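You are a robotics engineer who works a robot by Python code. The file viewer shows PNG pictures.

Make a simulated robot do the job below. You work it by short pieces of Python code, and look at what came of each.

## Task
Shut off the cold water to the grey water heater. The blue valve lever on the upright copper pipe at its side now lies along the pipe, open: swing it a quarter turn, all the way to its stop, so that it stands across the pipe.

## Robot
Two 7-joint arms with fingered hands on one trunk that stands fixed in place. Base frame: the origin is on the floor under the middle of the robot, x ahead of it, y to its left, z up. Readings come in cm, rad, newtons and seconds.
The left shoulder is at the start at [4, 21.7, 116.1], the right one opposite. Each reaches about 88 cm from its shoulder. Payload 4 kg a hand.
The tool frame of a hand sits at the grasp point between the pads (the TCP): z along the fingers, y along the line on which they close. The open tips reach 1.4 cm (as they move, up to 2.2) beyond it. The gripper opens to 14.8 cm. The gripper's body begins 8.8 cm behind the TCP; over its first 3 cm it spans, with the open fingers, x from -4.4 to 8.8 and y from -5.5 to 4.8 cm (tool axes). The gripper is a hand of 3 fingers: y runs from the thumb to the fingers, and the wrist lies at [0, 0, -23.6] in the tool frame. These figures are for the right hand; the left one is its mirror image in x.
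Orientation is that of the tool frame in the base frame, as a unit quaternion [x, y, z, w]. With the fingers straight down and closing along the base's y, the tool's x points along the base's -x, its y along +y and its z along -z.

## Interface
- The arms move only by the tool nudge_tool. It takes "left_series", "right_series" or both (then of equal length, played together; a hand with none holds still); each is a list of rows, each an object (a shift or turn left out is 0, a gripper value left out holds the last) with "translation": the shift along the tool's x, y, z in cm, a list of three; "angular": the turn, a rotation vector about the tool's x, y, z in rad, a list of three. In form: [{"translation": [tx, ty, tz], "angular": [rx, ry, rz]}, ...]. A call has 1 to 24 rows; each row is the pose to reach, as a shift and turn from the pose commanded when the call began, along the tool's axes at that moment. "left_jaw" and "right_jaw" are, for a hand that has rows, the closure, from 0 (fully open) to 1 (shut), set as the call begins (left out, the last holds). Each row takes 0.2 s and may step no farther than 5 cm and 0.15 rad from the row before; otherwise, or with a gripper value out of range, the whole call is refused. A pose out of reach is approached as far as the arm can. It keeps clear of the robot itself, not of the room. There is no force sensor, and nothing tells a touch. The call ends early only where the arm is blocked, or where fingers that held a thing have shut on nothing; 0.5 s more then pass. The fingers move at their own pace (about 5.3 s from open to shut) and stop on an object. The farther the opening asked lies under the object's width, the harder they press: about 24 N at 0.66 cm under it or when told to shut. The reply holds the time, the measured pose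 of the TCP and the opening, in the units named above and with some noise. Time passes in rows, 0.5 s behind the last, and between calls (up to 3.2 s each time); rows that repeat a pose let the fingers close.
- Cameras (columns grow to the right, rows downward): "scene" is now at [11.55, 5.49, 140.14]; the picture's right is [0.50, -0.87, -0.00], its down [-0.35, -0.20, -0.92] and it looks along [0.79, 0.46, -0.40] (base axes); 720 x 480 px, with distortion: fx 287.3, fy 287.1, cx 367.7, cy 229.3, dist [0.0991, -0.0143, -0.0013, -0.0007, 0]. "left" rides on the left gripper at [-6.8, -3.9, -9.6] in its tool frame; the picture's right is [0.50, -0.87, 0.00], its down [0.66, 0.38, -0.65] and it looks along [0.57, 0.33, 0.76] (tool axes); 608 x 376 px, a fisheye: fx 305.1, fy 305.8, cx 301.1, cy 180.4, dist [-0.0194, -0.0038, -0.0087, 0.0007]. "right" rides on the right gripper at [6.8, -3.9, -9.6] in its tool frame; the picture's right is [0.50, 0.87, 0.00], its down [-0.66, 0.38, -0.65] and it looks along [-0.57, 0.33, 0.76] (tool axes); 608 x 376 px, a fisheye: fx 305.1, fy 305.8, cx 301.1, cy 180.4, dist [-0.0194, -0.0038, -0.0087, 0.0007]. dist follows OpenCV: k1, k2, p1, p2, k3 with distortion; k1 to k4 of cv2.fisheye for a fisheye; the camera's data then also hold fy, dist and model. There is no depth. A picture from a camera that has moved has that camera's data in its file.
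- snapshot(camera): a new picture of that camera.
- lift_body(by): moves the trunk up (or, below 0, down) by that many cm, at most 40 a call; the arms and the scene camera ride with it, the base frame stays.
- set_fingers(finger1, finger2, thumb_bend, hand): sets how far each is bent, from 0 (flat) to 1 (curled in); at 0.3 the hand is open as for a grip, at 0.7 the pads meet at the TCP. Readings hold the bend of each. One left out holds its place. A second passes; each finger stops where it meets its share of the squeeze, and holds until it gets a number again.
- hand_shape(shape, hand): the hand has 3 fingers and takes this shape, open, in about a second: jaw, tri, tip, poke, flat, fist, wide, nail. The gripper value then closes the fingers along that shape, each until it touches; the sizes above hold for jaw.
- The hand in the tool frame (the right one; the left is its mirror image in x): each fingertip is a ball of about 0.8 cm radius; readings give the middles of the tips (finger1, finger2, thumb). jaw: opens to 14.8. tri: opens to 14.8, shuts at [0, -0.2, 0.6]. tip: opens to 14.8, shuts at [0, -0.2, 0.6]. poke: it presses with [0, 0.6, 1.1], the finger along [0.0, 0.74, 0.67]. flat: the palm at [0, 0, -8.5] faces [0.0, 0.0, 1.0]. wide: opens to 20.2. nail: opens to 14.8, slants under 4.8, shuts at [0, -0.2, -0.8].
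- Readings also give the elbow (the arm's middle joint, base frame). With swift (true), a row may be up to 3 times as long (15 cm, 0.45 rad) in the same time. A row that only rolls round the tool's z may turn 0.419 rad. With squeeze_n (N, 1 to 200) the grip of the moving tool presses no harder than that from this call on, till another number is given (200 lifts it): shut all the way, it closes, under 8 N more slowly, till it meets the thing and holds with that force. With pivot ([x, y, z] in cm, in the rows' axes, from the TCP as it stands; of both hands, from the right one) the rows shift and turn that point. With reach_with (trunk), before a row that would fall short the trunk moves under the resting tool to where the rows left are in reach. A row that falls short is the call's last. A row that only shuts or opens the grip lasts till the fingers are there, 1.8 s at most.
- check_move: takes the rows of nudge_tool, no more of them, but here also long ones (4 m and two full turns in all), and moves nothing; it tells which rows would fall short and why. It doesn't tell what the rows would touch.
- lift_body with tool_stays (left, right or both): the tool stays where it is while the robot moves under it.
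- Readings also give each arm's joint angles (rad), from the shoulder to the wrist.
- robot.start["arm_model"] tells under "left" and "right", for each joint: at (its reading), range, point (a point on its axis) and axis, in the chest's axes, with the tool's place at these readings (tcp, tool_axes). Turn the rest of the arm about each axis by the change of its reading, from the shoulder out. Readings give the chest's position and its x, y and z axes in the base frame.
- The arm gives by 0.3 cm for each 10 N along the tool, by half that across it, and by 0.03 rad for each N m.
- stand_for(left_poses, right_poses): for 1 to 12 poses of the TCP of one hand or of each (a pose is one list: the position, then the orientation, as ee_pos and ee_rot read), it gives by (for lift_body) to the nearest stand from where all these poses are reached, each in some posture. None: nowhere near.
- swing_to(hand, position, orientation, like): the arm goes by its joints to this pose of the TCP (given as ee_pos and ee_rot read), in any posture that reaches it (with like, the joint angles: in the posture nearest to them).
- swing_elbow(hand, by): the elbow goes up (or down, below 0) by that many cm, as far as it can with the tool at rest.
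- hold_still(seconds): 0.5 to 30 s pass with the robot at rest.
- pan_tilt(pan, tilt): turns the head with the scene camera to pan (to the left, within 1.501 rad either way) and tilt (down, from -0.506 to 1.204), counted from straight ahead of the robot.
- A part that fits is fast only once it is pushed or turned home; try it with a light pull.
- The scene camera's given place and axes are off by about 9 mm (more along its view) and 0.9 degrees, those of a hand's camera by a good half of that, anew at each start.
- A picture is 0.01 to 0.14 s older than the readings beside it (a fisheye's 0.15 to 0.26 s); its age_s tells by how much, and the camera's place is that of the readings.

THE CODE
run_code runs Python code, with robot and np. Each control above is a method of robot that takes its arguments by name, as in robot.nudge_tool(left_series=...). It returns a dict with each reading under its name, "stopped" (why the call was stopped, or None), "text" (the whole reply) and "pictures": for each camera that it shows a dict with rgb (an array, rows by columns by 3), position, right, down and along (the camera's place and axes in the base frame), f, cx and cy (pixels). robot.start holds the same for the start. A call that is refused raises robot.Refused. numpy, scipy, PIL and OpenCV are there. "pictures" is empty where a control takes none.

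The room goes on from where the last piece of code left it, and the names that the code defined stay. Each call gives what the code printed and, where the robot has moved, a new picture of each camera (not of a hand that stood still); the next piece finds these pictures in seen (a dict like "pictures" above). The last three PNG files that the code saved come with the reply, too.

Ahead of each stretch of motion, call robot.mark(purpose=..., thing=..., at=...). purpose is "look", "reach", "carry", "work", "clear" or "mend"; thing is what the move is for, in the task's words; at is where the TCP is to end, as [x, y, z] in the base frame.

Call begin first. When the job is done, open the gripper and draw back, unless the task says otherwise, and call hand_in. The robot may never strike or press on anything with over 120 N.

Request:
begin()

```text
The code runs in /workdir/runs/start0.
t: 0.0
left_ee_pos: [36.53, 53.42, 132.0]
left_ee_rot: [0.0, 1.0, 0.0, 0.0]
left_gripper_width: 14.79
left_shape: jaw
left_bend: [0.3, 0.3, 0.3]
left_fingertips: [[-7.08, 4.19, 0.6], [7.05, 4.09, 0.64], [0.0, -8.19, 0.6]]
left_joint angles: [2.335, 0.161, 1.292, 0.955, -0.321, 2.854, 2.042]
left_elbow: [29.22, 30.22, 141.19]
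right_ee_pos: [37.95, 6.6, 137.78]
right_ee_rot: [0.0, 1.0, 0.0, -0.001]
right_gripper_width: 14.78
right_shape: jaw
right_bend: [0.3, 0.3, 0.3]
right_fingertips: [[7.15, 4.06, 0.59], [-7.1, 4.04, 0.63], [-0.04, -8.31, 0.6]]
right_joint angles: [2.641, -0.208, -2.004, 0.651, -1.665, 2.806, 1.239]
right_elbow: [21.82, -11.68, 146.38]
trunk travel left (down, up): [-33.2, 17.4]
chest position: [0.38, 0.15, 116.1]
chest axes: [[1.0, -0.0004, -0.0038], [0.0004, 1.0, -0.0019], [0.0038, 0.0019, 1.0]]
head pan, tilt: [0.525, 0.41]
at 0 s; pictures: scene, right, left
```

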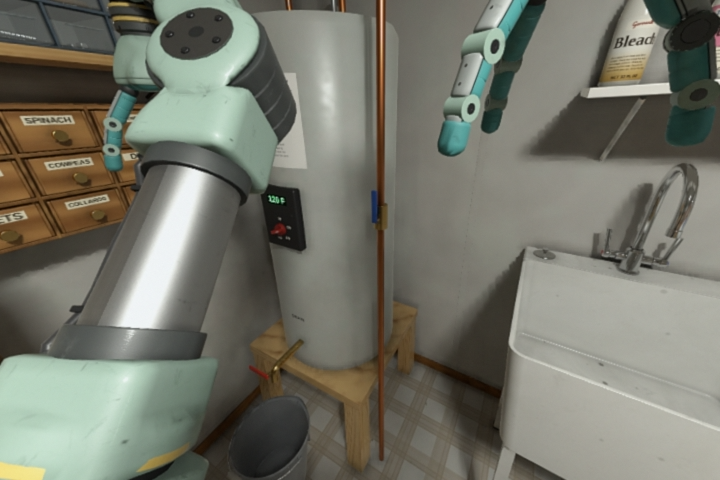

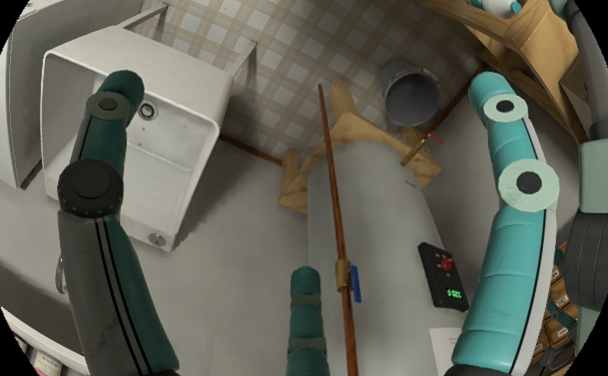

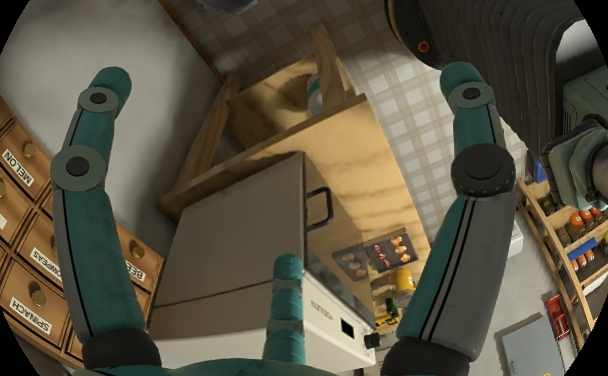

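```python
import numpy as np, cv2, json
from PIL import Image
from scipy.spatial.transform import Rotation as R
S=robot.start
print(S.keys())
P=S['pictures']
for k,v in P.items():
    print(k,{a:(b if a!='rgb' else b.shape) for a,b in v.items()})
def crop(p,box,s,name):
    im=Image.fromarray(p['rgb']).crop(box); im=im.resize((im.width*s,im.height*s),Image.BICUBIC); im.save(name)
crop(P['scene'],(350,170,410,250),12,'a.png')
crop(P['right'],(315,240,385,320),12,'b.png')
print(S['arm_model'])
```

```text
dict_keys(['stopped', 'text', 't', 'left_ee_pos', 'left_ee_rot', 'left_gripper_width', 'left_shape', 'left_bend', 'left_fingertips', 'left_joint angles', 'left_elbow', 'right_ee_pos', 'right_ee_rot', 'right_gripper_width', 'right_shape', 'right_bend', 'right_fingertips', 'right_joint angles', 'right_elbow', 'trunk travel left (down, up)', 'chest position', 'chest axes', 'head pan, tilt', 'pictures', 'arm_model'])
scene {'position': array([ 11.55,   5.49, 140.14]), 'right': array([ 5.011e-01, -8.654e-01, -2.000e-04]), 'down': array([-0.3483, -0.2014, -0.9155]), 'along': array([ 0.7922,  0.4588, -0.4024]), 'f': 287.3, 'cx': 367.7, 'cy': 229.3, 'fy': 287.1, 'dist': array([ 0.0991, -0.0143, -0.0013, -0.0007,  0.    ]), 'model': 'radial', 'age_s': 0.026, 'rgb': (480, 720, 3)}
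right {'position': array([ 31.05,   2.81, 147.34]), 'right': array([-0.4996,  0.8663, -0.    ]), 'down': array([0.6553, 0.378 , 0.6541]), 'along': array([ 0.5666,  0.3267, -0.7565]), 'f': 305.1, 'cx': 301.1, 'cy': 180.4, 'fy': 305.8, 'dist': array([-0.0194, -0.0038, -0.0087,  0.0007]), 'model': 'fisheye', 'age_s': 0.237, 'rgb': (376, 608, 3)}
left {'position': array([ 43.44,  49.54, 141.65]), 'right': array([-0.5012, -0.8654,  0.0014]), 'down': array([-0.655 ,  0.3804,  0.6529]), 'along': array([-0.5656,  0.3263, -0.7575]), 'f': 305.1, 'cx': 301.1, 'cy': 180.4, 'fy': 305.8, 'dist': array([-0.0194, -0.0038, -0.0087,  0.0007]), 'model': 'fisheye', 'age_s': 0.235, 'rgb': (376, 608, 3)}
{'left': {'at': [2.3349, 0.16127, 1.29102, 0.95435, -0.32149, 2.85292, 2.04273], 'range': [[-1.15192, 2.96706], [-0.40143, 2.56563], [-2.56563, 2.56563], [0.03491, 2.51327], [-2.86234, 2.86234], [-2.86234, 2.86234], [-3.00197, 3.00197]], 'point': [[3.56, 14.42, 0.12], [3.56, 21.44, 0.14], [11.34, 23.18, 7.65], [28.59, 30.1, 25.47], [32.31, 36.54, 31.19], [35.39, 52.9, 40.12], [35.43, 52.92, 34.62]], 'axis': [[0.0, -1.0, -0.0019], [-0.6946, -0.0014, 0.7194], [-0.7101, -0.1593, -0.6859], [-0.6357, -0.274, 0.7217], [-0.1634, -0.866, -0.4727], [-0.3976, -0.7727, 0.4949], [-0.007, -0.0033, 1.0]], 'slides': [False, False, False, False, False, False, False], 'tcp': [35.56, 52.98, 16.55], 'tool_axes': [[-1.0, 0.0005, -0.007], [0.0005, 1.0, 0.0033], [0.007, 0.0033, -1.0]]}, 'right': {'at': [2.64033, -0.20752, -2.00277, 0.65118, -1.66574, 2.80719, 1.23883], 'range': [[-1.15192, 2.96706], [-0.40143, 2.56563], [-2.56563, 2.56563], [0.03491, 2.51327], [-2.86234, 2.86234], [-2.86234, 2.86234], [-3.00197, 3.00197]], 'point': [[3.56, -14.86, 0.07], [3.56, -21.88, 0.05], [8.68, -19.64, 9.48], [21.46, -11.74,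 30.39], [26.44, -7.25, 36.95], [36.65, 6.0, 45.72], [36.69, 6.02, 40.22]], 'axis': [[0.0, -1.0, -0.0019], [0.8788, 0.0009, -0.4772], [0.467, 0.2044, 0.8603], [-0.8392, 0.409, 0.3583], [0.5403, 0.7017, 0.4645], [0.2862, 0.8203, -0.4952], [0.0071, 0.0036, -1.0]], 'slides': [False, False, False, False, False, False, False], 'tcp': [36.82, 6.08, 22.16], 'tool_axes': [[-1.0, 0.0005, -0.0071], [0.0004, 1.0, 0.0036], [0.0071, 0.0036, -1.0]]}}
at 0 s; pictures: a.png, b.png
```

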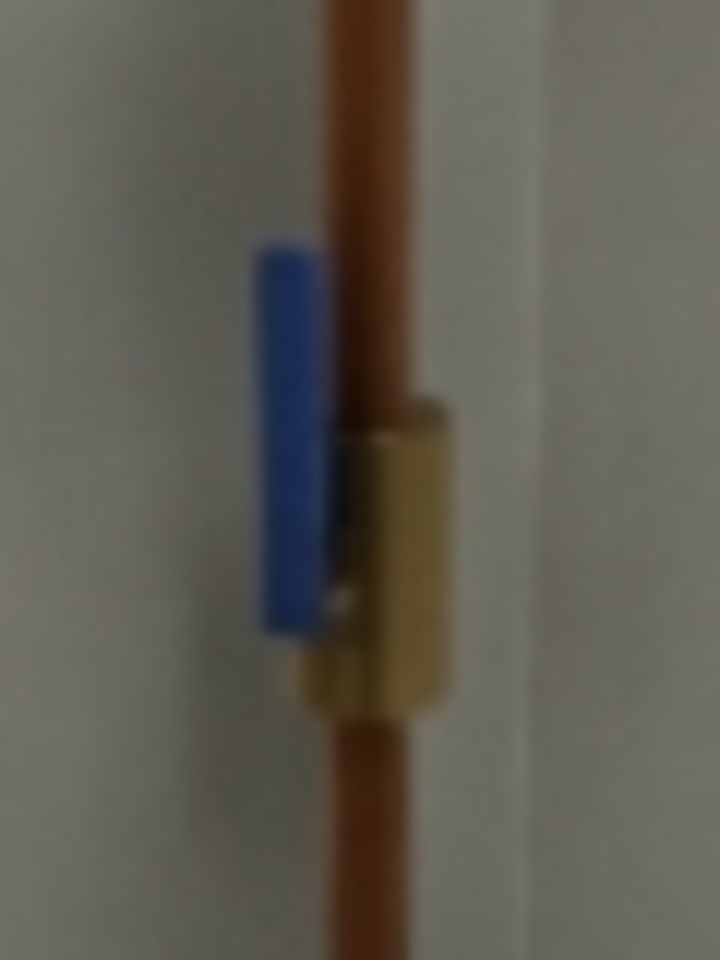

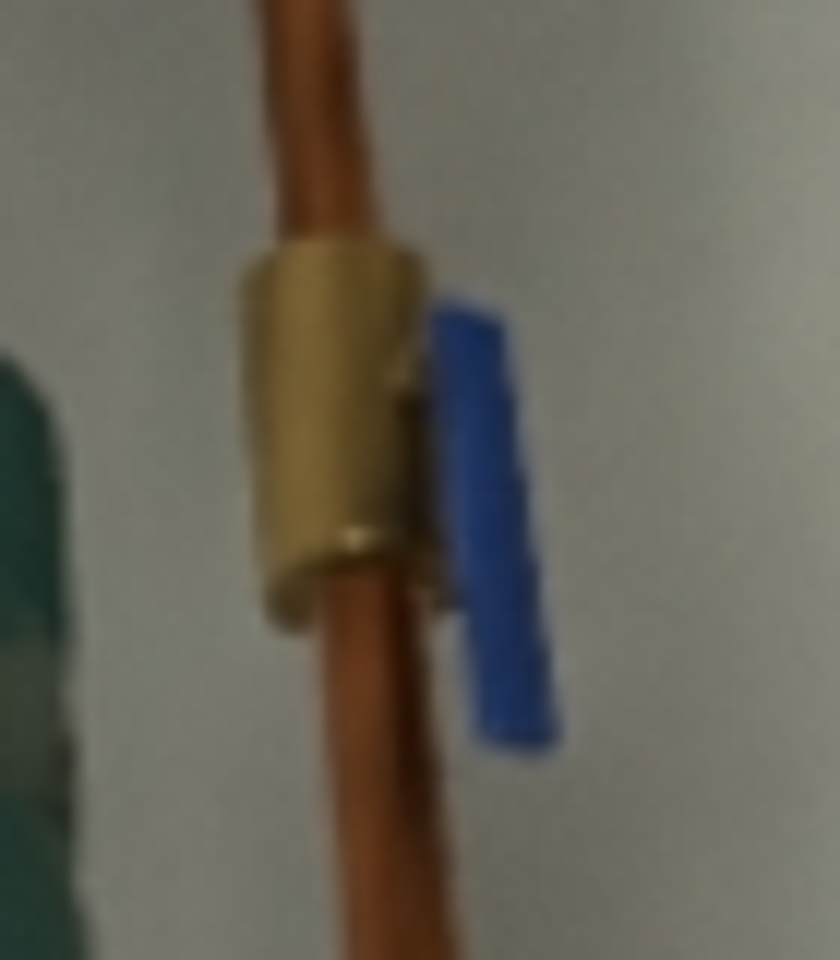

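```python
def ray(p,u,v):
    K=np.array([[p['f'],0,p['cx']],[0,p['fy'],p['cy']],[0,0,1.]])
    pt=np.array([[[u,v]]],float)
    if p['model']=='fisheye': n=cv2.fisheye.undistortPoints(pt,K,np.array(p['dist'],float))[0,0]
    else: n=cv2.undistortPoints(pt,K,np.array(p['dist'],float))[0,0]
    d=n[0]*np.array(p['right'])+n[1]*np.array(p['down'])+np.array(p['along'])
    return np.array(p['position'],float),d/np.linalg.norm(d)
def proj(p,X):
    X=np.atleast_2d(np.array(X,float))-p['position']
    c=np.stack([X@p['right'],X@p['down'],X@p['along']],1)
    K=np.array([[p['f'],0,p['cx']],[0,p['fy'],p['cy']],[0,0,1.]])
    if p['model']=='fisheye':
        r=np.hypot(c[:,0],c[:,1]); th=np.arctan2(r,c[:,2]); k=p['dist']
        td=th*(1+k[0]*th**2+k[1]*th**4+k[2]*th**6+k[3]*th**8)
        return np.stack([p['cx']+p['f']*td*c[:,0]/r,p['cy']+p['fy']*td*c[:,1]/r],1)
    return cv2.projectPoints(c,np.zeros(3),np.zeros(3),K,np.array(p['dist'],float))[0][:,0]
def tri(rs):
    A=np.zeros((3,3));b=np.zeros(3)
    for o,d in rs:
        M=np.eye(3)-np.outer(d,d);A+=M;b+=M@o
    X=np.linalg.solve(A,b)
    return X,[round(float(np.linalg.norm(np.cross(X-o,d))),2) for o,d in rs]
sc=lambda x,y:ray(P['scene'],350+x/12-.5,170+y/12-.5)
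rc=lambda x,y:ray(P['right'],315+x/12-.5,240+y/12-.5)
print('top',tri([sc(292,248),rc(518,745)]))
print('bot',tri([sc(295,635),rc(468,305)]))
print('body',tri([sc(376,560),rc(345,430)]))
print('pipe bottom',tri([ray(P['scene'],381,460),ray(P['right'],320,85)]))
print('display',tri([ray(P['scene'],276,199),ray(P['right'],454,294)]))
print('red knob',tri([ray(P['scene'],277,231),ray(P['right'],447,264)]))
def avg(cam,n=8):
    L=[robot.snapshot(camera=cam)['pictures'][cam] for i in range(n)]
    p=dict(L[-1]); p['rgb']=np.mean([l['rgb'] for l in L],0).round().astype(np.uint8)
    for k in ['position','right','down','along']: p[k]=np.mean([l[k] for l in L],0)
    return p
s0=avg('scene',4); r0=avg('right',4)
def crop(p,box,s,name,g=1.0):
    a=(255*(p['rgb']/255.)**g).astype(np.uint8)
    im=Image.fromarray(a).crop(box); im=im.resize((im.width*s,im.height*s),Image.BICUBIC); im.save(name)
crop(s0,(230,0,480,480),3,'a.png',.8)
crop(r0,(260,50,500,376),4,'b.png',.8)
```

```text
top (array([ 72.77421096,  39.4408915 , 120.37092206]), [0.36, 0.36])
bot (array([ 72.29320032,  39.04695861, 111.89509049]), [0.37, 0.37])
body (array([ 76.15720105,  39.11304113, 112.34916131]), [0.39, 0.39])
pipe bottom (array([76.05270673, 38.00247762, 11.15529612]), [1.36, 1.36])
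display (array([ 69.76543632,  71.36222965, 114.04716896]), [0.73, 0.73])
red knob (array([ 70.52934111,  73.91522467, 102.82839754]), [0.9, 0.9])
at 0 s; pictures: a.png, b.png
```

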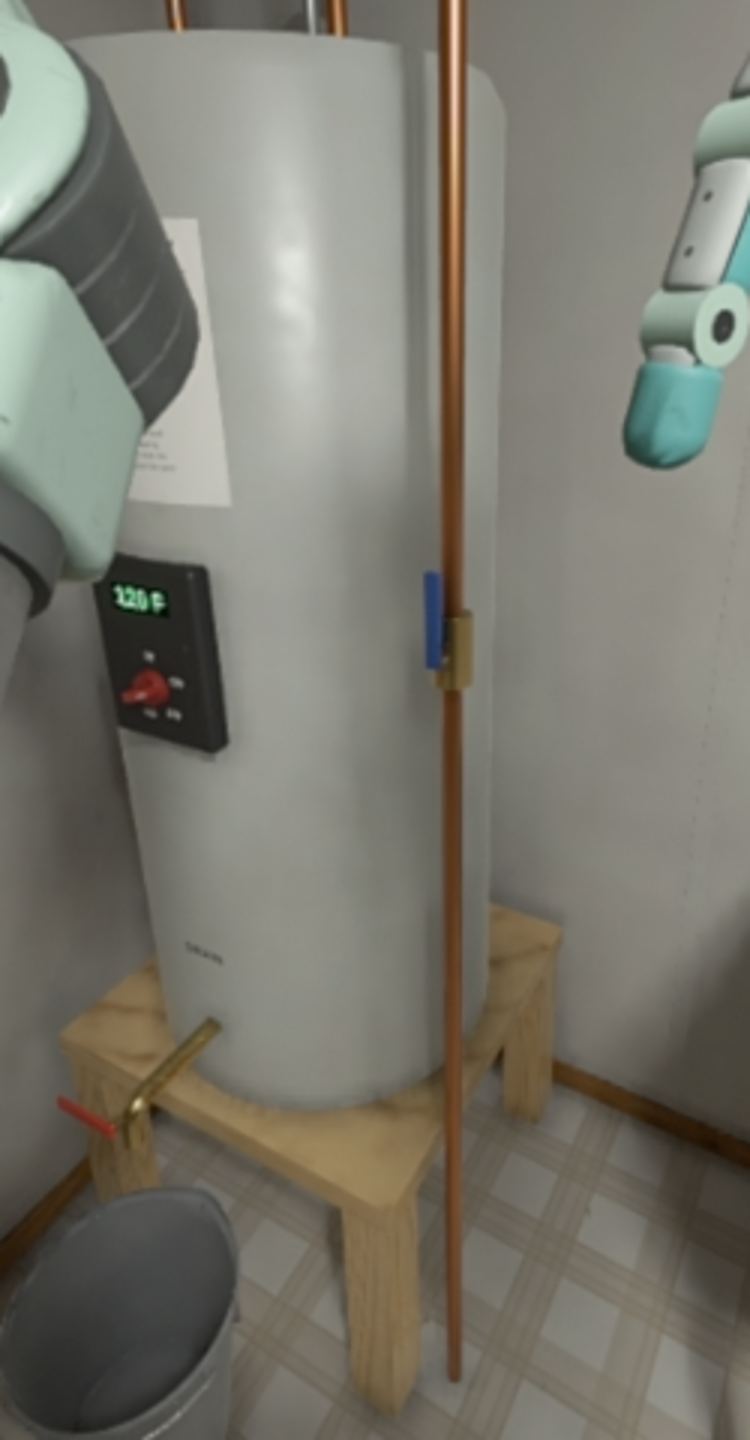

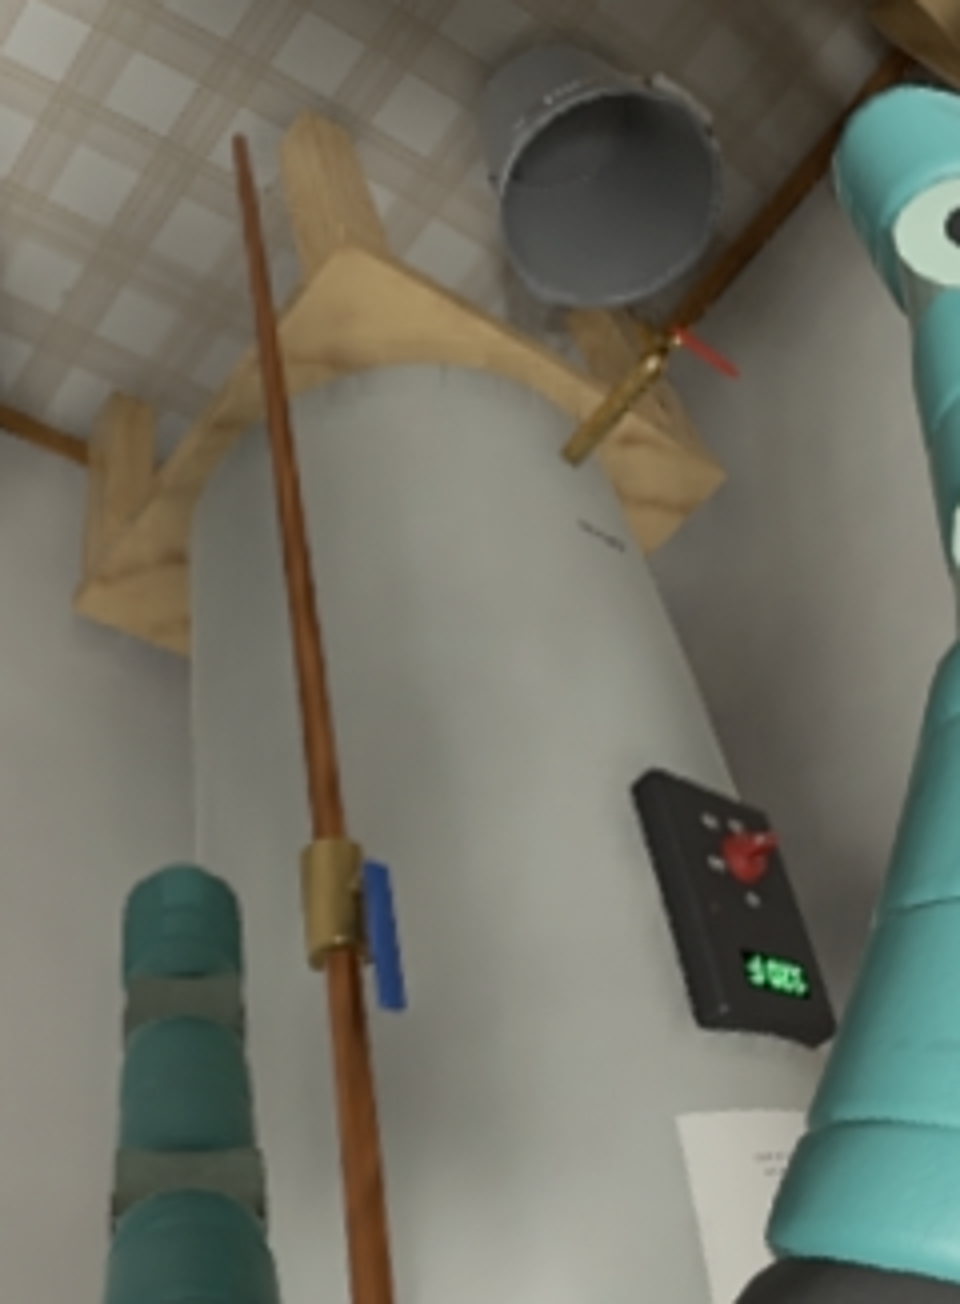

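```python
def onz(p,u,v,z=0):
    o,d=ray(p,u,v); return o+d*(z-o[2])/d[2]
l0=avg('left',2)
crop(l0,(0,0,608,376),2,'a.png',.8)
print('table leg',onz(l0,318,28),onz(l0,232,78))
for z in (70,80,90): print(z,'table corner',onz(l0,365,95,z),onz(l0,160,205,z),onz(l0,430,260,z))
for z in (100,110,120): print(z,'micro',onz(l0,303,152,z),onz(l0,303,270,z),onz(l0,150,305,z))
print('pipe floor',onz(s0,381,460),onz(r0,319.5,83.5))
print('stand leg',onz(s0,361,471),onz(r0,336,78))
print('stand corner',tri([ray(s0,230+390/3,1208/3),ray(r0,260+347/4,50+250/4)]))
print('stand corner R',tri([ray(s0,230+561/3,928/3),ray(r0,260+76/4,50+606/4)]))
print('stand corner L',tri([ray(s0,230+60/3,1033/3),ray(r0,260+725/4,50+475/4)]))
def rows_to(p0,q0,poses):
    R0=R.from_quat(q0)
    return [dict(translation=R0.inv().apply(np.array(p)-p0).tolist(),angular=(R0.inv()*r).as_rotvec().tolist()) for p,r in poses]
Rg=R.from_matrix(np.array([[0,0,-1],[0,1,0],[1,0,0]]).T)
print(Rg.as_quat())
p0=np.array(S['left_ee_pos']);q0=S['left_ee_rot']
from scipy.spatial.transform import Slerp
def line(pa,Ra,pb,Rb,n,ease=True):
    sl=Slerp([0,1],R.concatenate([Ra,Rb]));out=[]
    for i in range(1,n+1):
        t=i/n
        if ease: t=.5*t+.5*(3*t*t-2*t**3)
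        out.append((np.array(pa)*(1-t)+np.array(pb)*t,sl(min(t,1))))
    return out
path=line(p0,R.from_quat(q0),[58,39,119],Rg,8)+[([73,39,119],Rg)]
piv=np.array([73,39,112.5])
for a in (.5,1,1.57):
    rr=R.from_rotvec([a,0,0]); path.append((piv+rr.apply([0,0,6.5]),rr*Rg))
print(robot.check_move(left_series=rows_to(p0,q0,path))['text'])
```

```text
table leg [13.33933102 57.79444709  0.        ] [ 13.10414797 106.65196237   0.        ]
70 table corner [ 6.84426486 51.48599745 70.        ] [  5.52424299 130.71304745  70.        ] [-80.34661158  53.76410896  70.        ]
80 table corner [11.95183431 51.21439976 80.        ] [ 10.81604438 119.38394104  80.        ] [-63.07004332  53.17456131  80.        ]
90 table corner [17.05940377 50.94280207 90.        ] [ 16.10784578 108.05483463  90.        ] [-45.79347506  52.58501365  90.        ]
100 micro [ 17.59869838  64.06905302 100.        ] [-13.5730948  81.9366797 100.       ] [-11.59921401 144.55205855 100.        ]
110 micro [ 23.80309253  60.58068495 110.        ] [  0.1155234   74.15836525 110.        ] [  1.61548323 121.74003969 110.        ]
120 micro [ 30.00748667  57.09231688 120.        ] [ 13.8041416   66.38005079 120.        ] [ 14.83018047  98.92802083 120.        ]
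pipe floor [81.17923611 39.32245324  0.        ] [79.51911576 41.71152482  0.        ]
stand leg [73.77099038 44.6532344   0.        ] [72.46230817 47.34025904  0.        ]
stand corner (array([67.59525036, 41.91008633, 49.34158126]), [1.24, 1.24])
stand corner R (array([119.28835322,  41.53201416,  50.13726298]), [0.84, 0.84])
stand corner L (array([67.92434095, 95.84071754, 47.29723519]), [1.25, 1.25])
[0.         0.70710678 0.         0.70710678]
every row is in reach
left fingertips at the last pose, as now bent (base frame): [[73.5, 25.3, 116.8], [73.5, 39.5, 116.8], [73.5, 32.4, 104.5]]
at 0 s; pictures: scene, a.png
```

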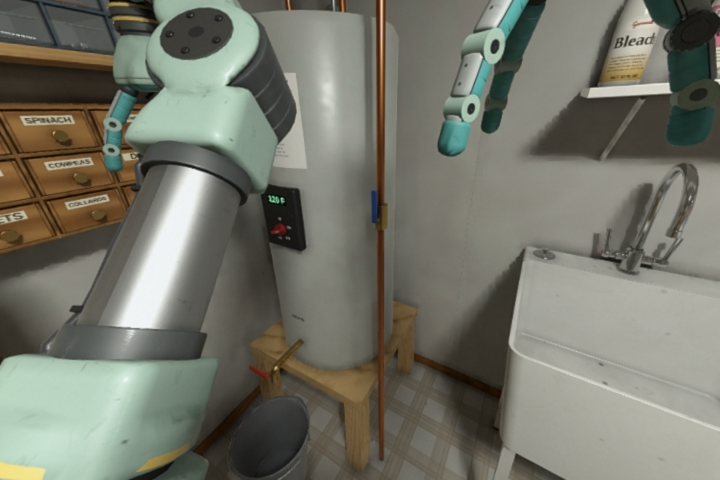

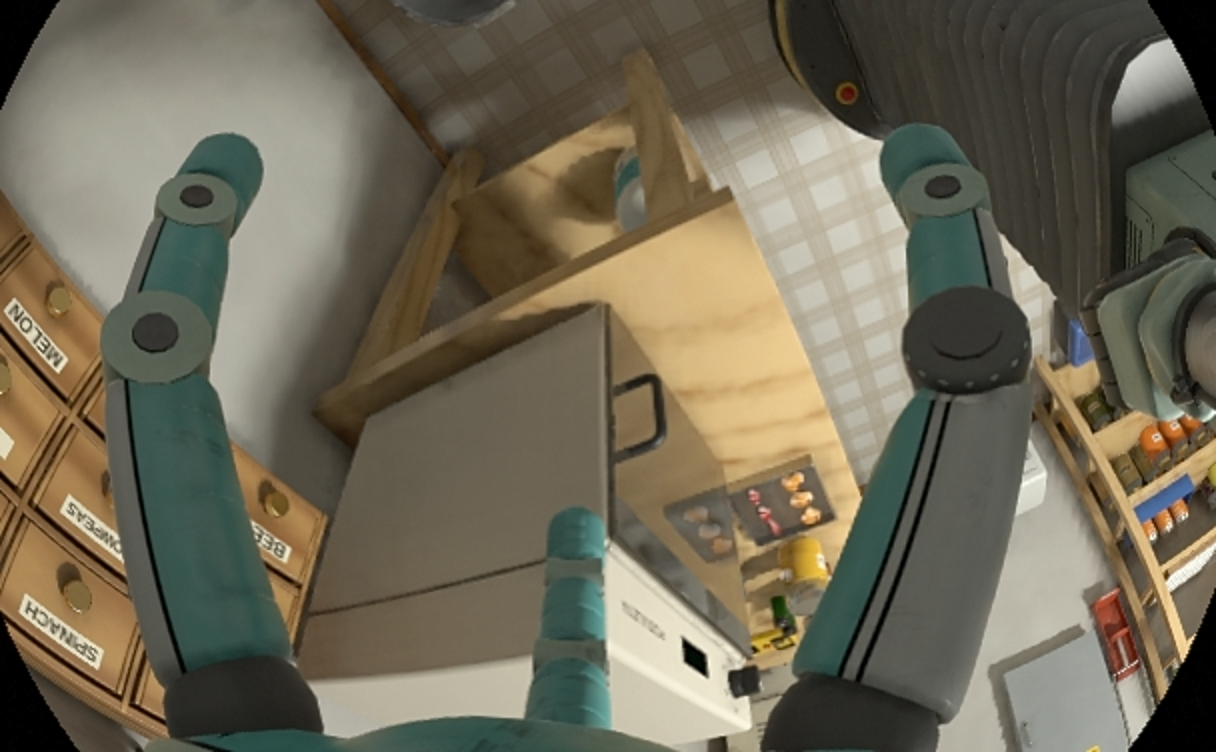

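```python
cmd=[p0.copy(),R.from_quat(q0)]
def go(poses,**kw):
    global cmd,last
    last=robot.nudge_tool(left_series=rows_to(cmd[0],cmd[1].as_quat(),poses),**kw)
    cmd=[np.array(poses[-1][0],float),poses[-1][1]]
    print(last['stopped']); print(last['text'])
    return last
pre=np.array([61,39.5,117.5])
path=line(cmd[0],cmd[1],pre,Rg,16)
print(robot.check_move(left_series=rows_to(p0,q0,path))['text'])
robot.mark(purpose='reach',thing='blue valve lever',at=pre.tolist())
go(path,left_jaw=0.62);
```

```text
every row is in reach
left fingertips at the last pose, as now bent (base frame): [[61.5, 43.5, 124.8], [61.5, 43.5, 110.6], [61.5, 31.2, 117.7]]
None
t: 4.6
left_ee_pos: [60.79, 39.33, 117.66]
left_ee_rot: [0.001, 0.708, 0.001, 0.706]
left_gripper_width: 5.6
left_shape: jaw
left_bend: [0.55, 0.55, 0.55]
left_fingertips: [[-3.16, 1.76, 0.56], [3.11, 1.82, 0.67], [-0.02, -3.58, 0.57]]
left_joint angles: [1.573, -0.363, 1.503, 2.131, 2.334, 2.21, 2.414]
left_elbow: [39.12, 11.2, 116.23]
right_ee_pos: [37.93, 6.6, 137.76]
right_ee_rot: [0.0, 1.0, -0.001, -0.002]
right_gripper_width: 14.78
right_shape: jaw
right_bend: [0.3, 0.3, 0.3]
right_fingertips: [[7.15, 4.06, 0.59], [-7.1, 4.04, 0.63], [-0.04, -8.31, 0.6]]
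right_joint angles: [2.641, -0.211, -2.007, 0.649, -1.667, 2.812, 1.234]
right_elbow: [22.05, -11.21, 146.5]
left joints allow a turn about the tool's z of: [6.283, -1.396]
trunk travel left (down, up): [-33.2, 17.4]
chest position: [0.55, 0.07, 116.04]
chest axes: [[1.0, 0.0, -0.0041], [0.0, 1.0, -0.001], [0.0041, 0.001, 1.0]]
head pan, tilt: [0.525, 0.41]
at 5 s; pictures: scene, left
```

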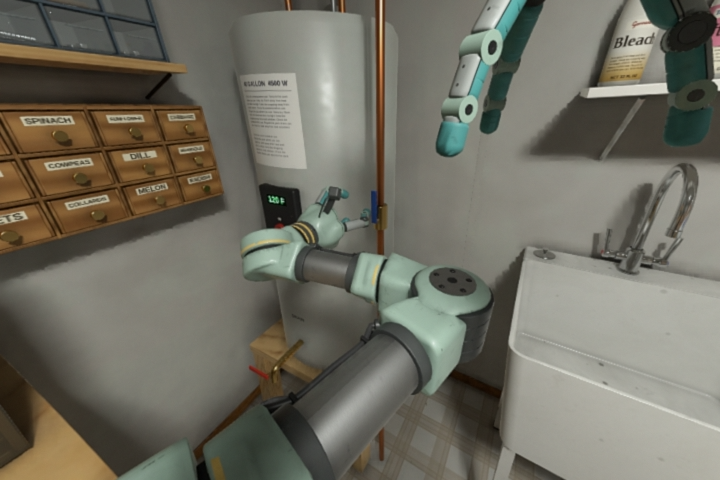

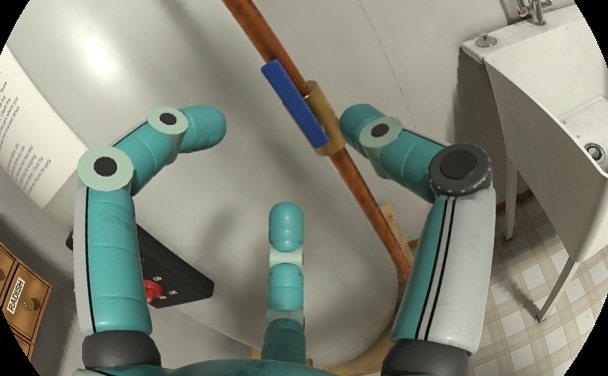

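```python
l1=avg('left',5); s1=avg('scene',4)
print({k:v for k,v in l1.items() if k!='rgb'})
crop(l1,(245,45,365,170),9,'a.png',.8)
crop(s1,(235,65,315,175),10,'b.png',1)
crop(s1,(310,170,410,250),10,'c.png',.8)
```

```text
{'position': array([ 51.26,  35.55, 124.55]), 'right': array([-0.0026, -0.8652, -0.5015]), 'down': array([-0.6559,  0.38  , -0.6523]), 'along': array([ 0.7549,  0.3272, -0.5684]), 'f': 305.1, 'cx': 301.1, 'cy': 180.4, 'fy': 305.8, 'dist': array([-0.0194, -0.0038, -0.0087,  0.0007]), 'model': 'fisheye', 'age_s': 0.215}
at 5 s; pictures: a.png, b.png, c.png
```

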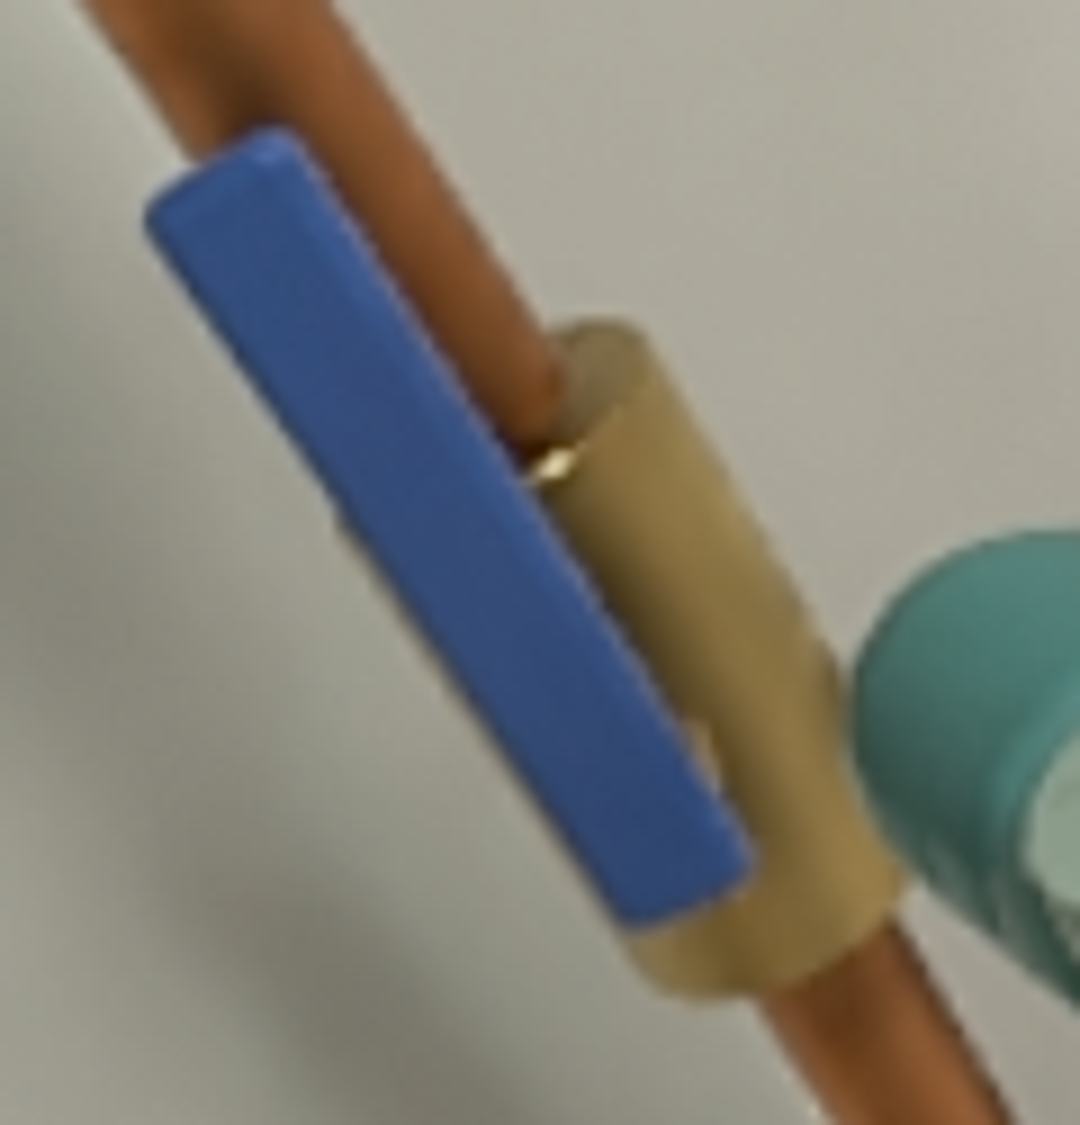

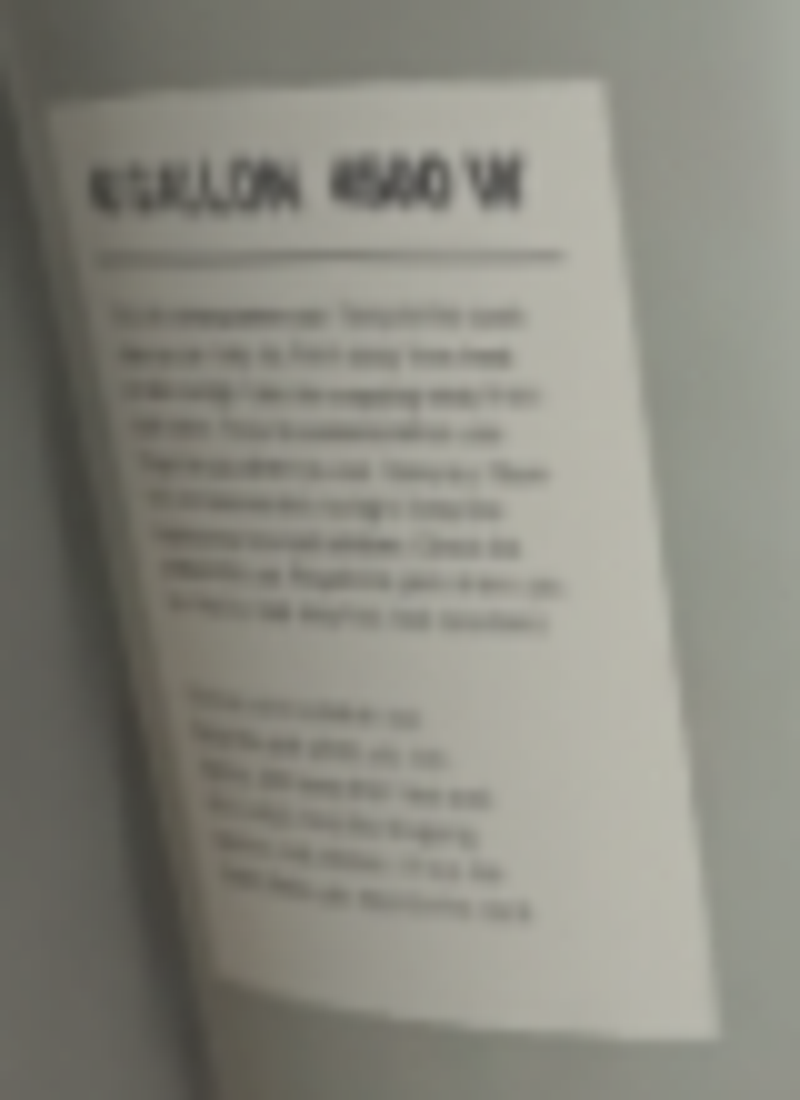

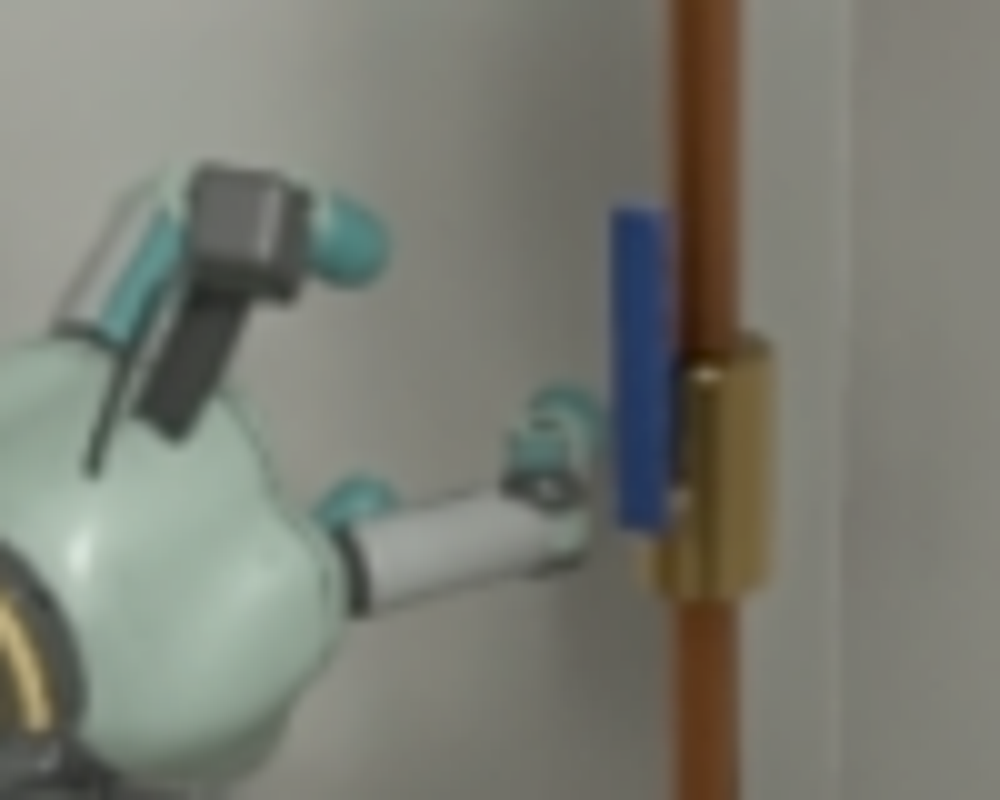

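```python
lc=lambda x,y:ray(l1,245+x/9-.5,45+y/9-.5)
sc1=lambda x,y:ray(s1,310+x/10-.5,170+y/10-.5)
for n,a,b,c in [('top',sc1(640,210),rc(518,742),lc(220,178)),('bot',sc1(643,527),rc(468,310),lc(684,890)),('body',sc1(710,468),rc(345,432),lc(620,660))]:
    print(n,tri([a,b,c]),'\n   s+l',tri([a,c]),'\n   r+l',tri([b,c]))
def tips(r,h='left'):
    return np.array(r[h+'_ee_pos'])+R.from_quat(r[h+'_ee_rot']).apply(r[h+'_fingertips'])
T=tips(last);print(T)
print((proj(s1,T)+.5-[310,170])*10)
print(proj(l1,T))
print(proj(s1,tips(last,'right')),proj(r0,tips(S,'right')))
def draw(p,pts,box,s,name,g=.8):
    a=(255*(p['rgb']/255.)**g).astype(np.uint8)
    im=Image.fromarray(a).crop(box); im=np.array(im.resize((im.width*s,im.height*s),Image.BICUBIC))
    for u in proj(p,pts):
        c=(u+.5-box[:2])*s
        cv2.drawMarker(im,(int(c[0]),int(c[1])),(255,0,0),cv2.MARKER_CROSS,12,1)
    Image.fromarray(im).save(name)
draw(l1,T,(150,60,420,270),4,'a.png')
```

```text
top (array([ 75.70457787,  41.7035657 , 118.80261343]), [0.82, 0.47, 0.4]) 
   s+l (array([ 80.24129623,  43.27955751, 117.53220087]), [0.1, 0.1]) 
   r+l (array([ 75.45172737,  42.04597737, 118.71414283]), [0.12, 0.12])
bot (array([ 75.33236794,  41.49649272, 109.88185699]), [0.97, 0.4, 0.59]) 
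   s+l (array([ 78.3329715 ,  42.51647627, 108.32328046]), [0.63, 0.63]) 
   r+l (array([ 75.36855973,  42.07235635, 109.54798382]), [0.04, 0.04])
body (array([ 79.93185749,  41.86895134, 110.09068629]), [0.99, 0.5, 0.52]) 
   s+l (array([ 84.59466117,  43.37809551, 108.02085119]), [0.39, 0.39]) 
   r+l (array([ 79.69635783,  42.3156203 , 109.99333196]), [0.09, 0.09])
[[ 61.35894395  41.08105605 120.82336932]
 [ 61.4512069   41.1587931  114.55327806]
 [ 61.36003997  35.74996003 117.66826014]]
[[313.65195753 290.14021392]
 [324.10918765 549.85100694]
 [521.7602509  467.15212866]]
[[225.90372738 126.84176029]
 [303.77464492 219.72880005]
 [383.50557347 128.08704665]]
[[445.77375183 151.57446395]
 [487.07982583 132.45460967]
 [690.10955271 145.07331608]] [[476.91459835  83.02763377]
 [297.67702708 269.30901593]
 [117.02996416  85.25180496]]
at 5 s; pictures: a.png
```

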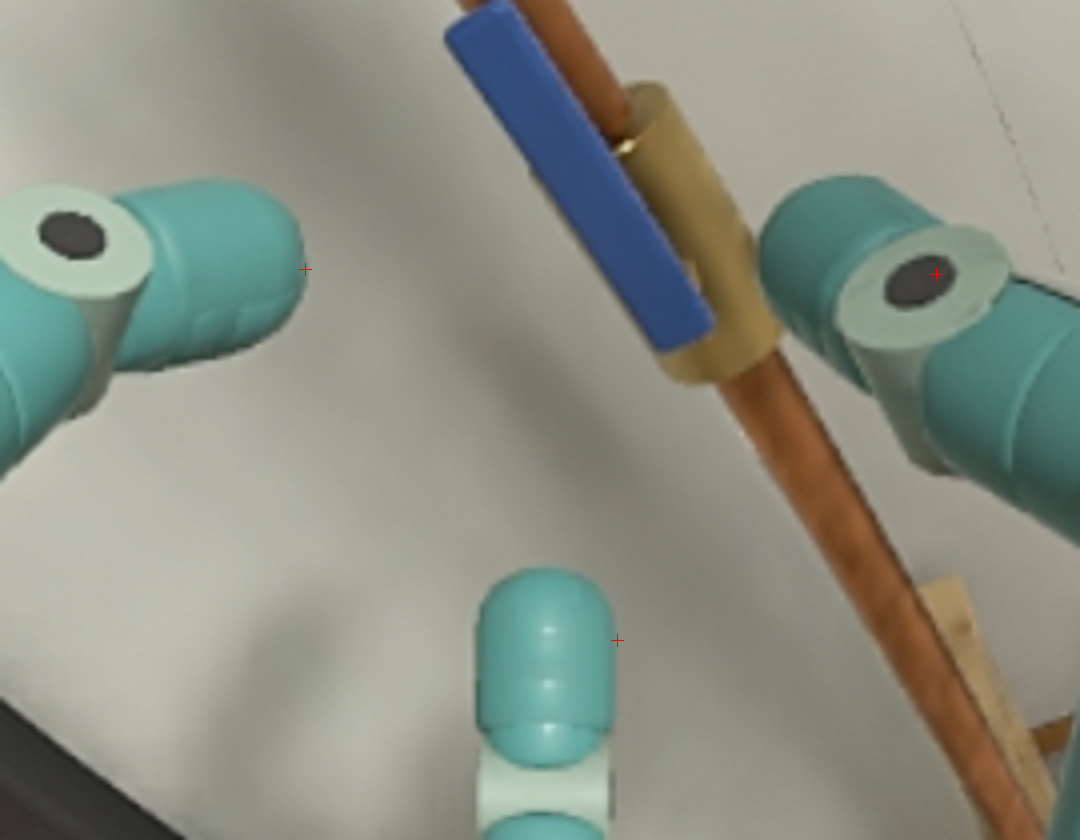

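```python
def tiles(items,name,h=30,s=6):
    out=[]
    for p,cs in items:
        row=[]
        for (u,v) in cs:
            a=(255*(p['rgb']/255.)**.7).astype(np.uint8)
            im=np.array(Image.fromarray(a).crop((int(u)-h,int(v)-h,int(u)+h,int(v)+h)).resize((2*h*s,2*h*s),Image.BICUBIC))
            row.append(im)
        out.append(np.hstack(row))
    Image.fromarray(np.vstack(out)).save(name)
def tiles2(items,name,h=30,s=6):
    out=[]
    for p,cs,Ts in items:
        row=[]
        for (u,v),X in zip(cs,Ts):
            a=(255*(p['rgb']/255.)**.7).astype(np.uint8)
            im=np.array(Image.fromarray(a).crop((int(u)-h,int(v)-h,int(u)+h,int(v)+h)).resize((2*h*s,2*h*s),Image.BICUBIC))
            o,d=ray(p,u,v); D=np.linalg.norm(X-o); e1=np.cross(d,[0,0,1]);e1/=np.linalg.norm(e1);e2=np.cross(d,e1)
            ring=[o+d*D+.8*(np.cos(t)*e1+np.sin(t)*e2) for t in np.linspace(0,6.28,30)]
            for q in proj(p,ring):
                c=(q+.5-[int(u)-h,int(v)-h])*s; cv2.circle(im,(int(c[0]),int(c[1])),1,(255,0,0),-1)
            row.append(im)
        out.append(np.hstack(row))
    Image.fromarray(np.vstack(out)).save(name)
o_l1=[(206.3,125),(285.8,218.3),(359,123)]
o_l0=[(112.5,84),(287,268),(458.5,80)]
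o_r0=[(488,89),(304.5,280),(125.5,87.5)]
o_sL=[(344.3,193.8),(345.5,220.8),(366,211.8)]
o_sR=[(451,145),(491,125),(690,135)]
tiles2([(l1,o_l1,tips(last)),(l0,o_l0,tips(S)),(r0,o_r0,tips(S,'right'))],'a.png')
tiles2([(s1,o_sL,tips(last)),(s1,o_sR,tips(last,'right'))],'b.png')
```

```text
at 5 s; pictures: a.png, b.png
```

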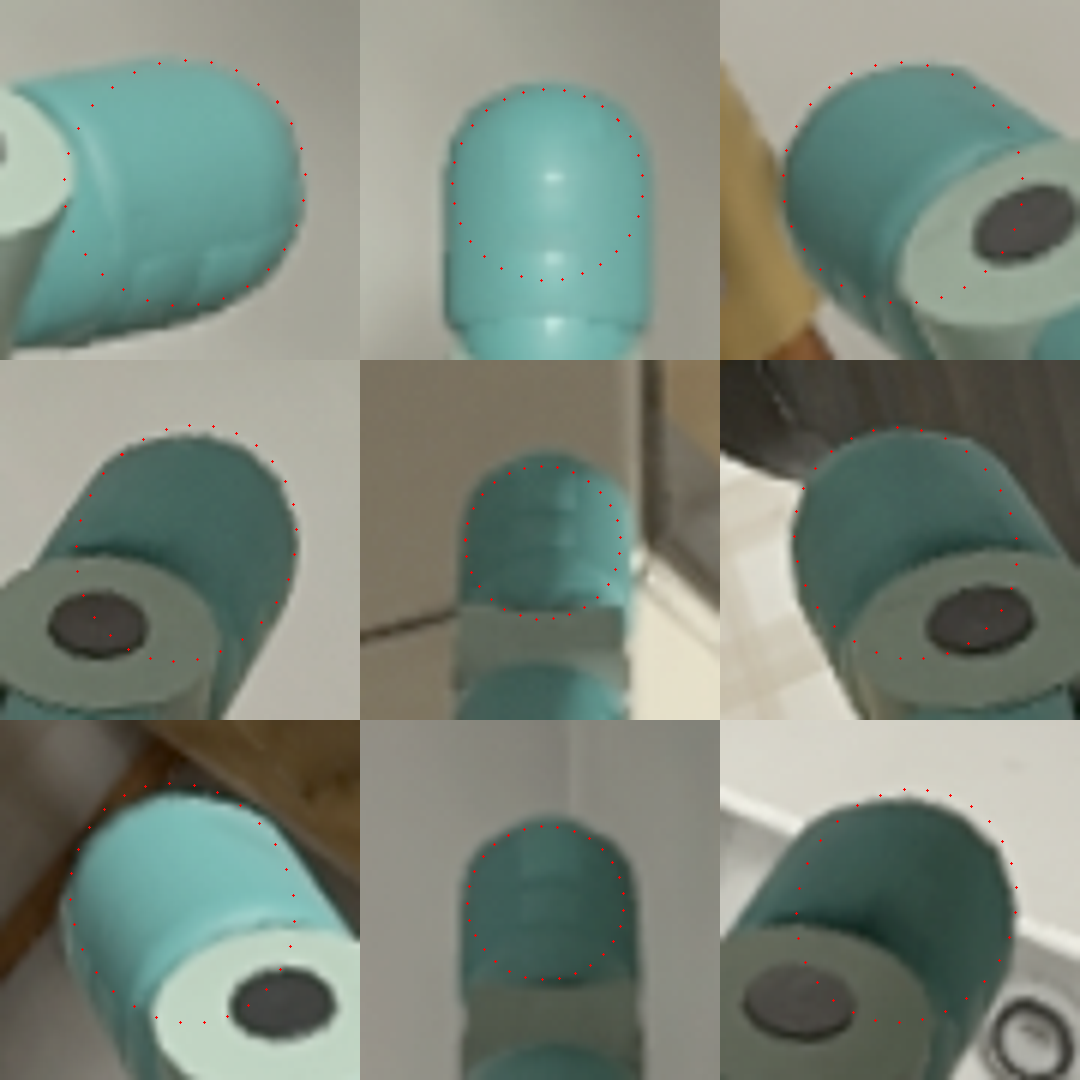

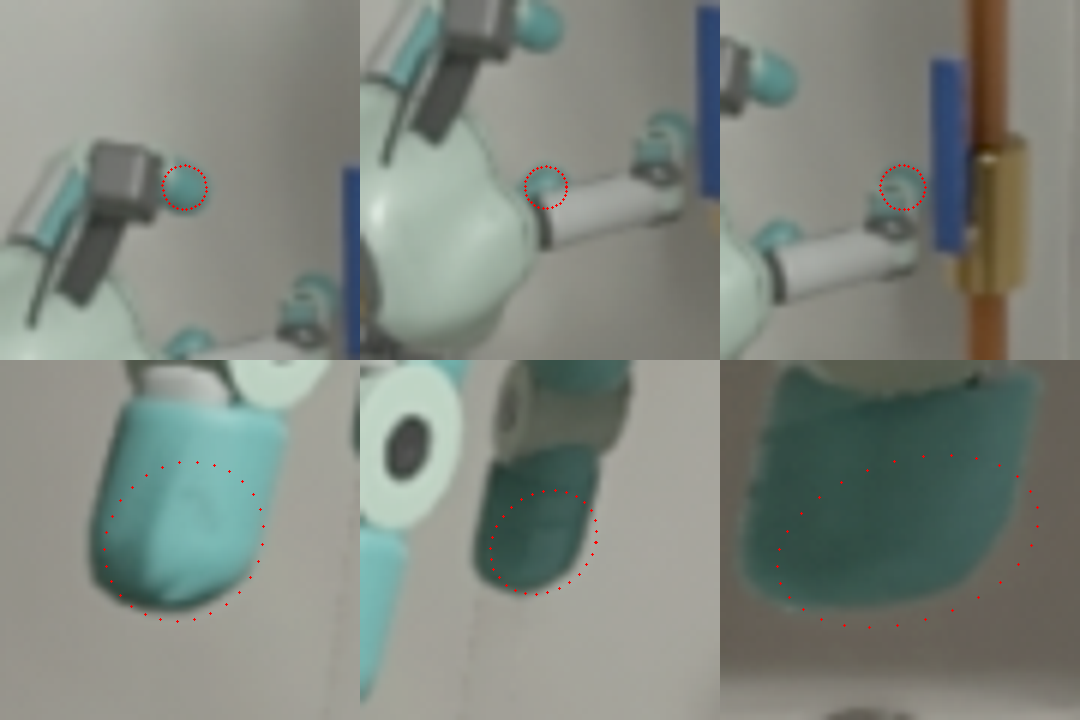

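```python
from scipy.optimize import least_squares
def corr(p,x):
    M=np.stack([p['right'],p['down'],p['along']],1)
    M2=M@R.from_rotvec(x[3:6]).as_matrix()
    q=dict(p); q['position']=p['position']+M@x[:3]; q['right'],q['down'],q['along']=M2.T
    return q
o_l0=[(112.3,84.7),(287.5,267),(458.7,80.2)]
o_r0=[(488.5,89.3),(305,279.5),(125,88.3)]
o_sR=[(449.5,144),(489.5,124.5),(685,133)]
known=[]
for p,c,os_,Ts,sg in [(l1,0,o_l1,tips(last),1.8),(l0,0,o_l0,tips(S),1.8),(r0,1,o_r0,tips(S,'right'),1.8),(s1,2,o_sL,tips(last),.9),(s1,2,o_sR,tips(last,'right'),2.5)]:
    for o,X in zip(os_,Ts): known.append((p,c,np.array(o),X,sg))
L=lambda x,y:(l1,0,np.array([245+x/9-.5,45+y/9-.5]))
Rr=lambda x,y:(r0,1,np.array([315+x/12-.5,240+y/12-.5]))
R4=lambda x,y:(r0,1,np.array([260+x/4-.5,50+y/4-.5]))
Sc=lambda x,y:(s1,2,np.array([310+x/10-.5,170+y/10-.5]))
S3=lambda x,y:(s0,2,np.array([230+x/3-.5,y/3-.5]))
feat={'top':[Sc(640,210),Rr(518,742),L(220,178)],
'bot':[Sc(643,527),Rr(468,310),L(684,890)],
'body':[Sc(710,468),Rr(348,432),L(620,660)],
'pipe0':[S3(454,1381),R4(239,137)],
'c1':[S3(390,1208),R4(347,250)],
'c2':[S3(561,928),R4(76,606),(l1,0,np.array([391,204.5]))],
'c3':[S3(60,1033),R4(725,475)],
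'plug':[(s1,2,np.array([544,254.5])),(r0,1,np.array([157,240.])),(l1,0,np.array([486,41.]))],
'red':[S3(60,1101),R4(738,373)],
}
names=list(feat)
def solve():
    names=list(feat)
    x0=np.concatenate([np.zeros(18)]+[tri([ray(p,*o) for p,c,o in feat[n]])[0] for n in names])
    def res(x):
        r=[]
        for c,(sp,sa) in enumerate([(.35,.006),(.35,.006),(.6,.01)]):
            r+=list(x[6*c:6*c+3]/sp)+list(x[6*c+3:6*c+6]/sa)
        for p,c,o,X,sg in known: r+=list((proj(corr(p,x[6*c:6*c+6]),X)[0]-o)/sg)
        F={n:x[18+3*i:21+3*i] for i,n in enumerate(names)}
        for n in names:
            for p,c,o in feat[n]: r+=list((proj(corr(p,x[6*c:6*c+6]),F[n])[0]-o)/1.0)
        r+=[F['pipe0'][2]/.5]+list((F['pipe0']-F['body'])[:2]/.2)+list((F['top']-F['bot'])[:2]/.15)
        return np.array(r)
    so=least_squares(res,x0); sd=np.sqrt(np.diag(np.linalg.inv(so.jac.T@so.jac)))
    print('cost',so.cost,len(so.fun)-len(x0)); print(so.x[:18].reshape(3,6).round(3))
    for i,n in enumerate(names): print(n,so.x[18+3*i:21+3*i].round(2),sd[18+3*i:21+3*i].round(2))
    print(so.fun.round(1))
    return so.x[:18].reshape(3,6),{n:so.x[18+3*i:21+3*i] for i,n in enumerate(names)}
C,F=solve()
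```

```text
cost 20.57095930713224 54
[[ 0.824  0.197 -0.2    0.002  0.005 -0.   ]
 [-0.502 -0.193  0.195  0.009  0.002 -0.002]
 [-0.31   0.668 -0.805 -0.004 -0.008  0.012]]
top [ 74.65  41.03 118.33] [0.43 0.17 0.15]
bot [ 74.64  41.06 109.35] [0.43 0.18 0.27]
body [ 78.5   41.16 110.05] [0.42 0.18 0.22]
pipe0 [78.49 41.02 -0.27] [0.42 0.24 0.48]
c1 [70.   45.09 40.83] [1.38 1.12 2.63]
c2 [124.31  44.14  43.  ] [2.1  0.74 2.08]
c3 [ 69.57 102.33  40.12] [1.73 3.17 3.33]
plug [123.63  -1.77  87.24] [1.27 0.35 0.7 ]
red [54.98 81.29 53.15] [1.05 2.02 2.34]
[ 2.4  0.6 -0.6  0.4  0.9 -0.1 -1.4 -0.6  0.6  1.5  0.4 -0.3 -0.5  1.1
 -1.3 -0.4 -0.8  1.2 -0.1 -0.5  0.  -1.3  0.9  0.7 -0.8  1.1  0.  -0.7
  0.1  0.2  0.4  0.7  0.  -2.  -0.9  0.4  0.3  1.5  0.4  0.1 -0.8  0.6
 -0.2 -0.7 -0.2  0.4  0.5 -0.4  0.3  0.5 -0.1 -0.7 -0.5 -0.2  0.1  0.2
 -0.1  0.1  0.  -0.1 -0.4 -0.8  0.4  0.7  0.9  0.1 -0.7 -0.5  0.6  0.3
 -0.5 -0.3 -0.6 -0.4  0.6  0.1  0.4  0.3 -0.1  0.2  0.1  0.1  0.2  0.1
  0.2 -0.3  0.2 -0.2 -0.1  0.1 -0.4 -0.4 -0.5 -0.4 -0.5 -0.1 -0.7  0.1
 -0.2]
at 5 s; pictures: none, as the robot has not moved
```

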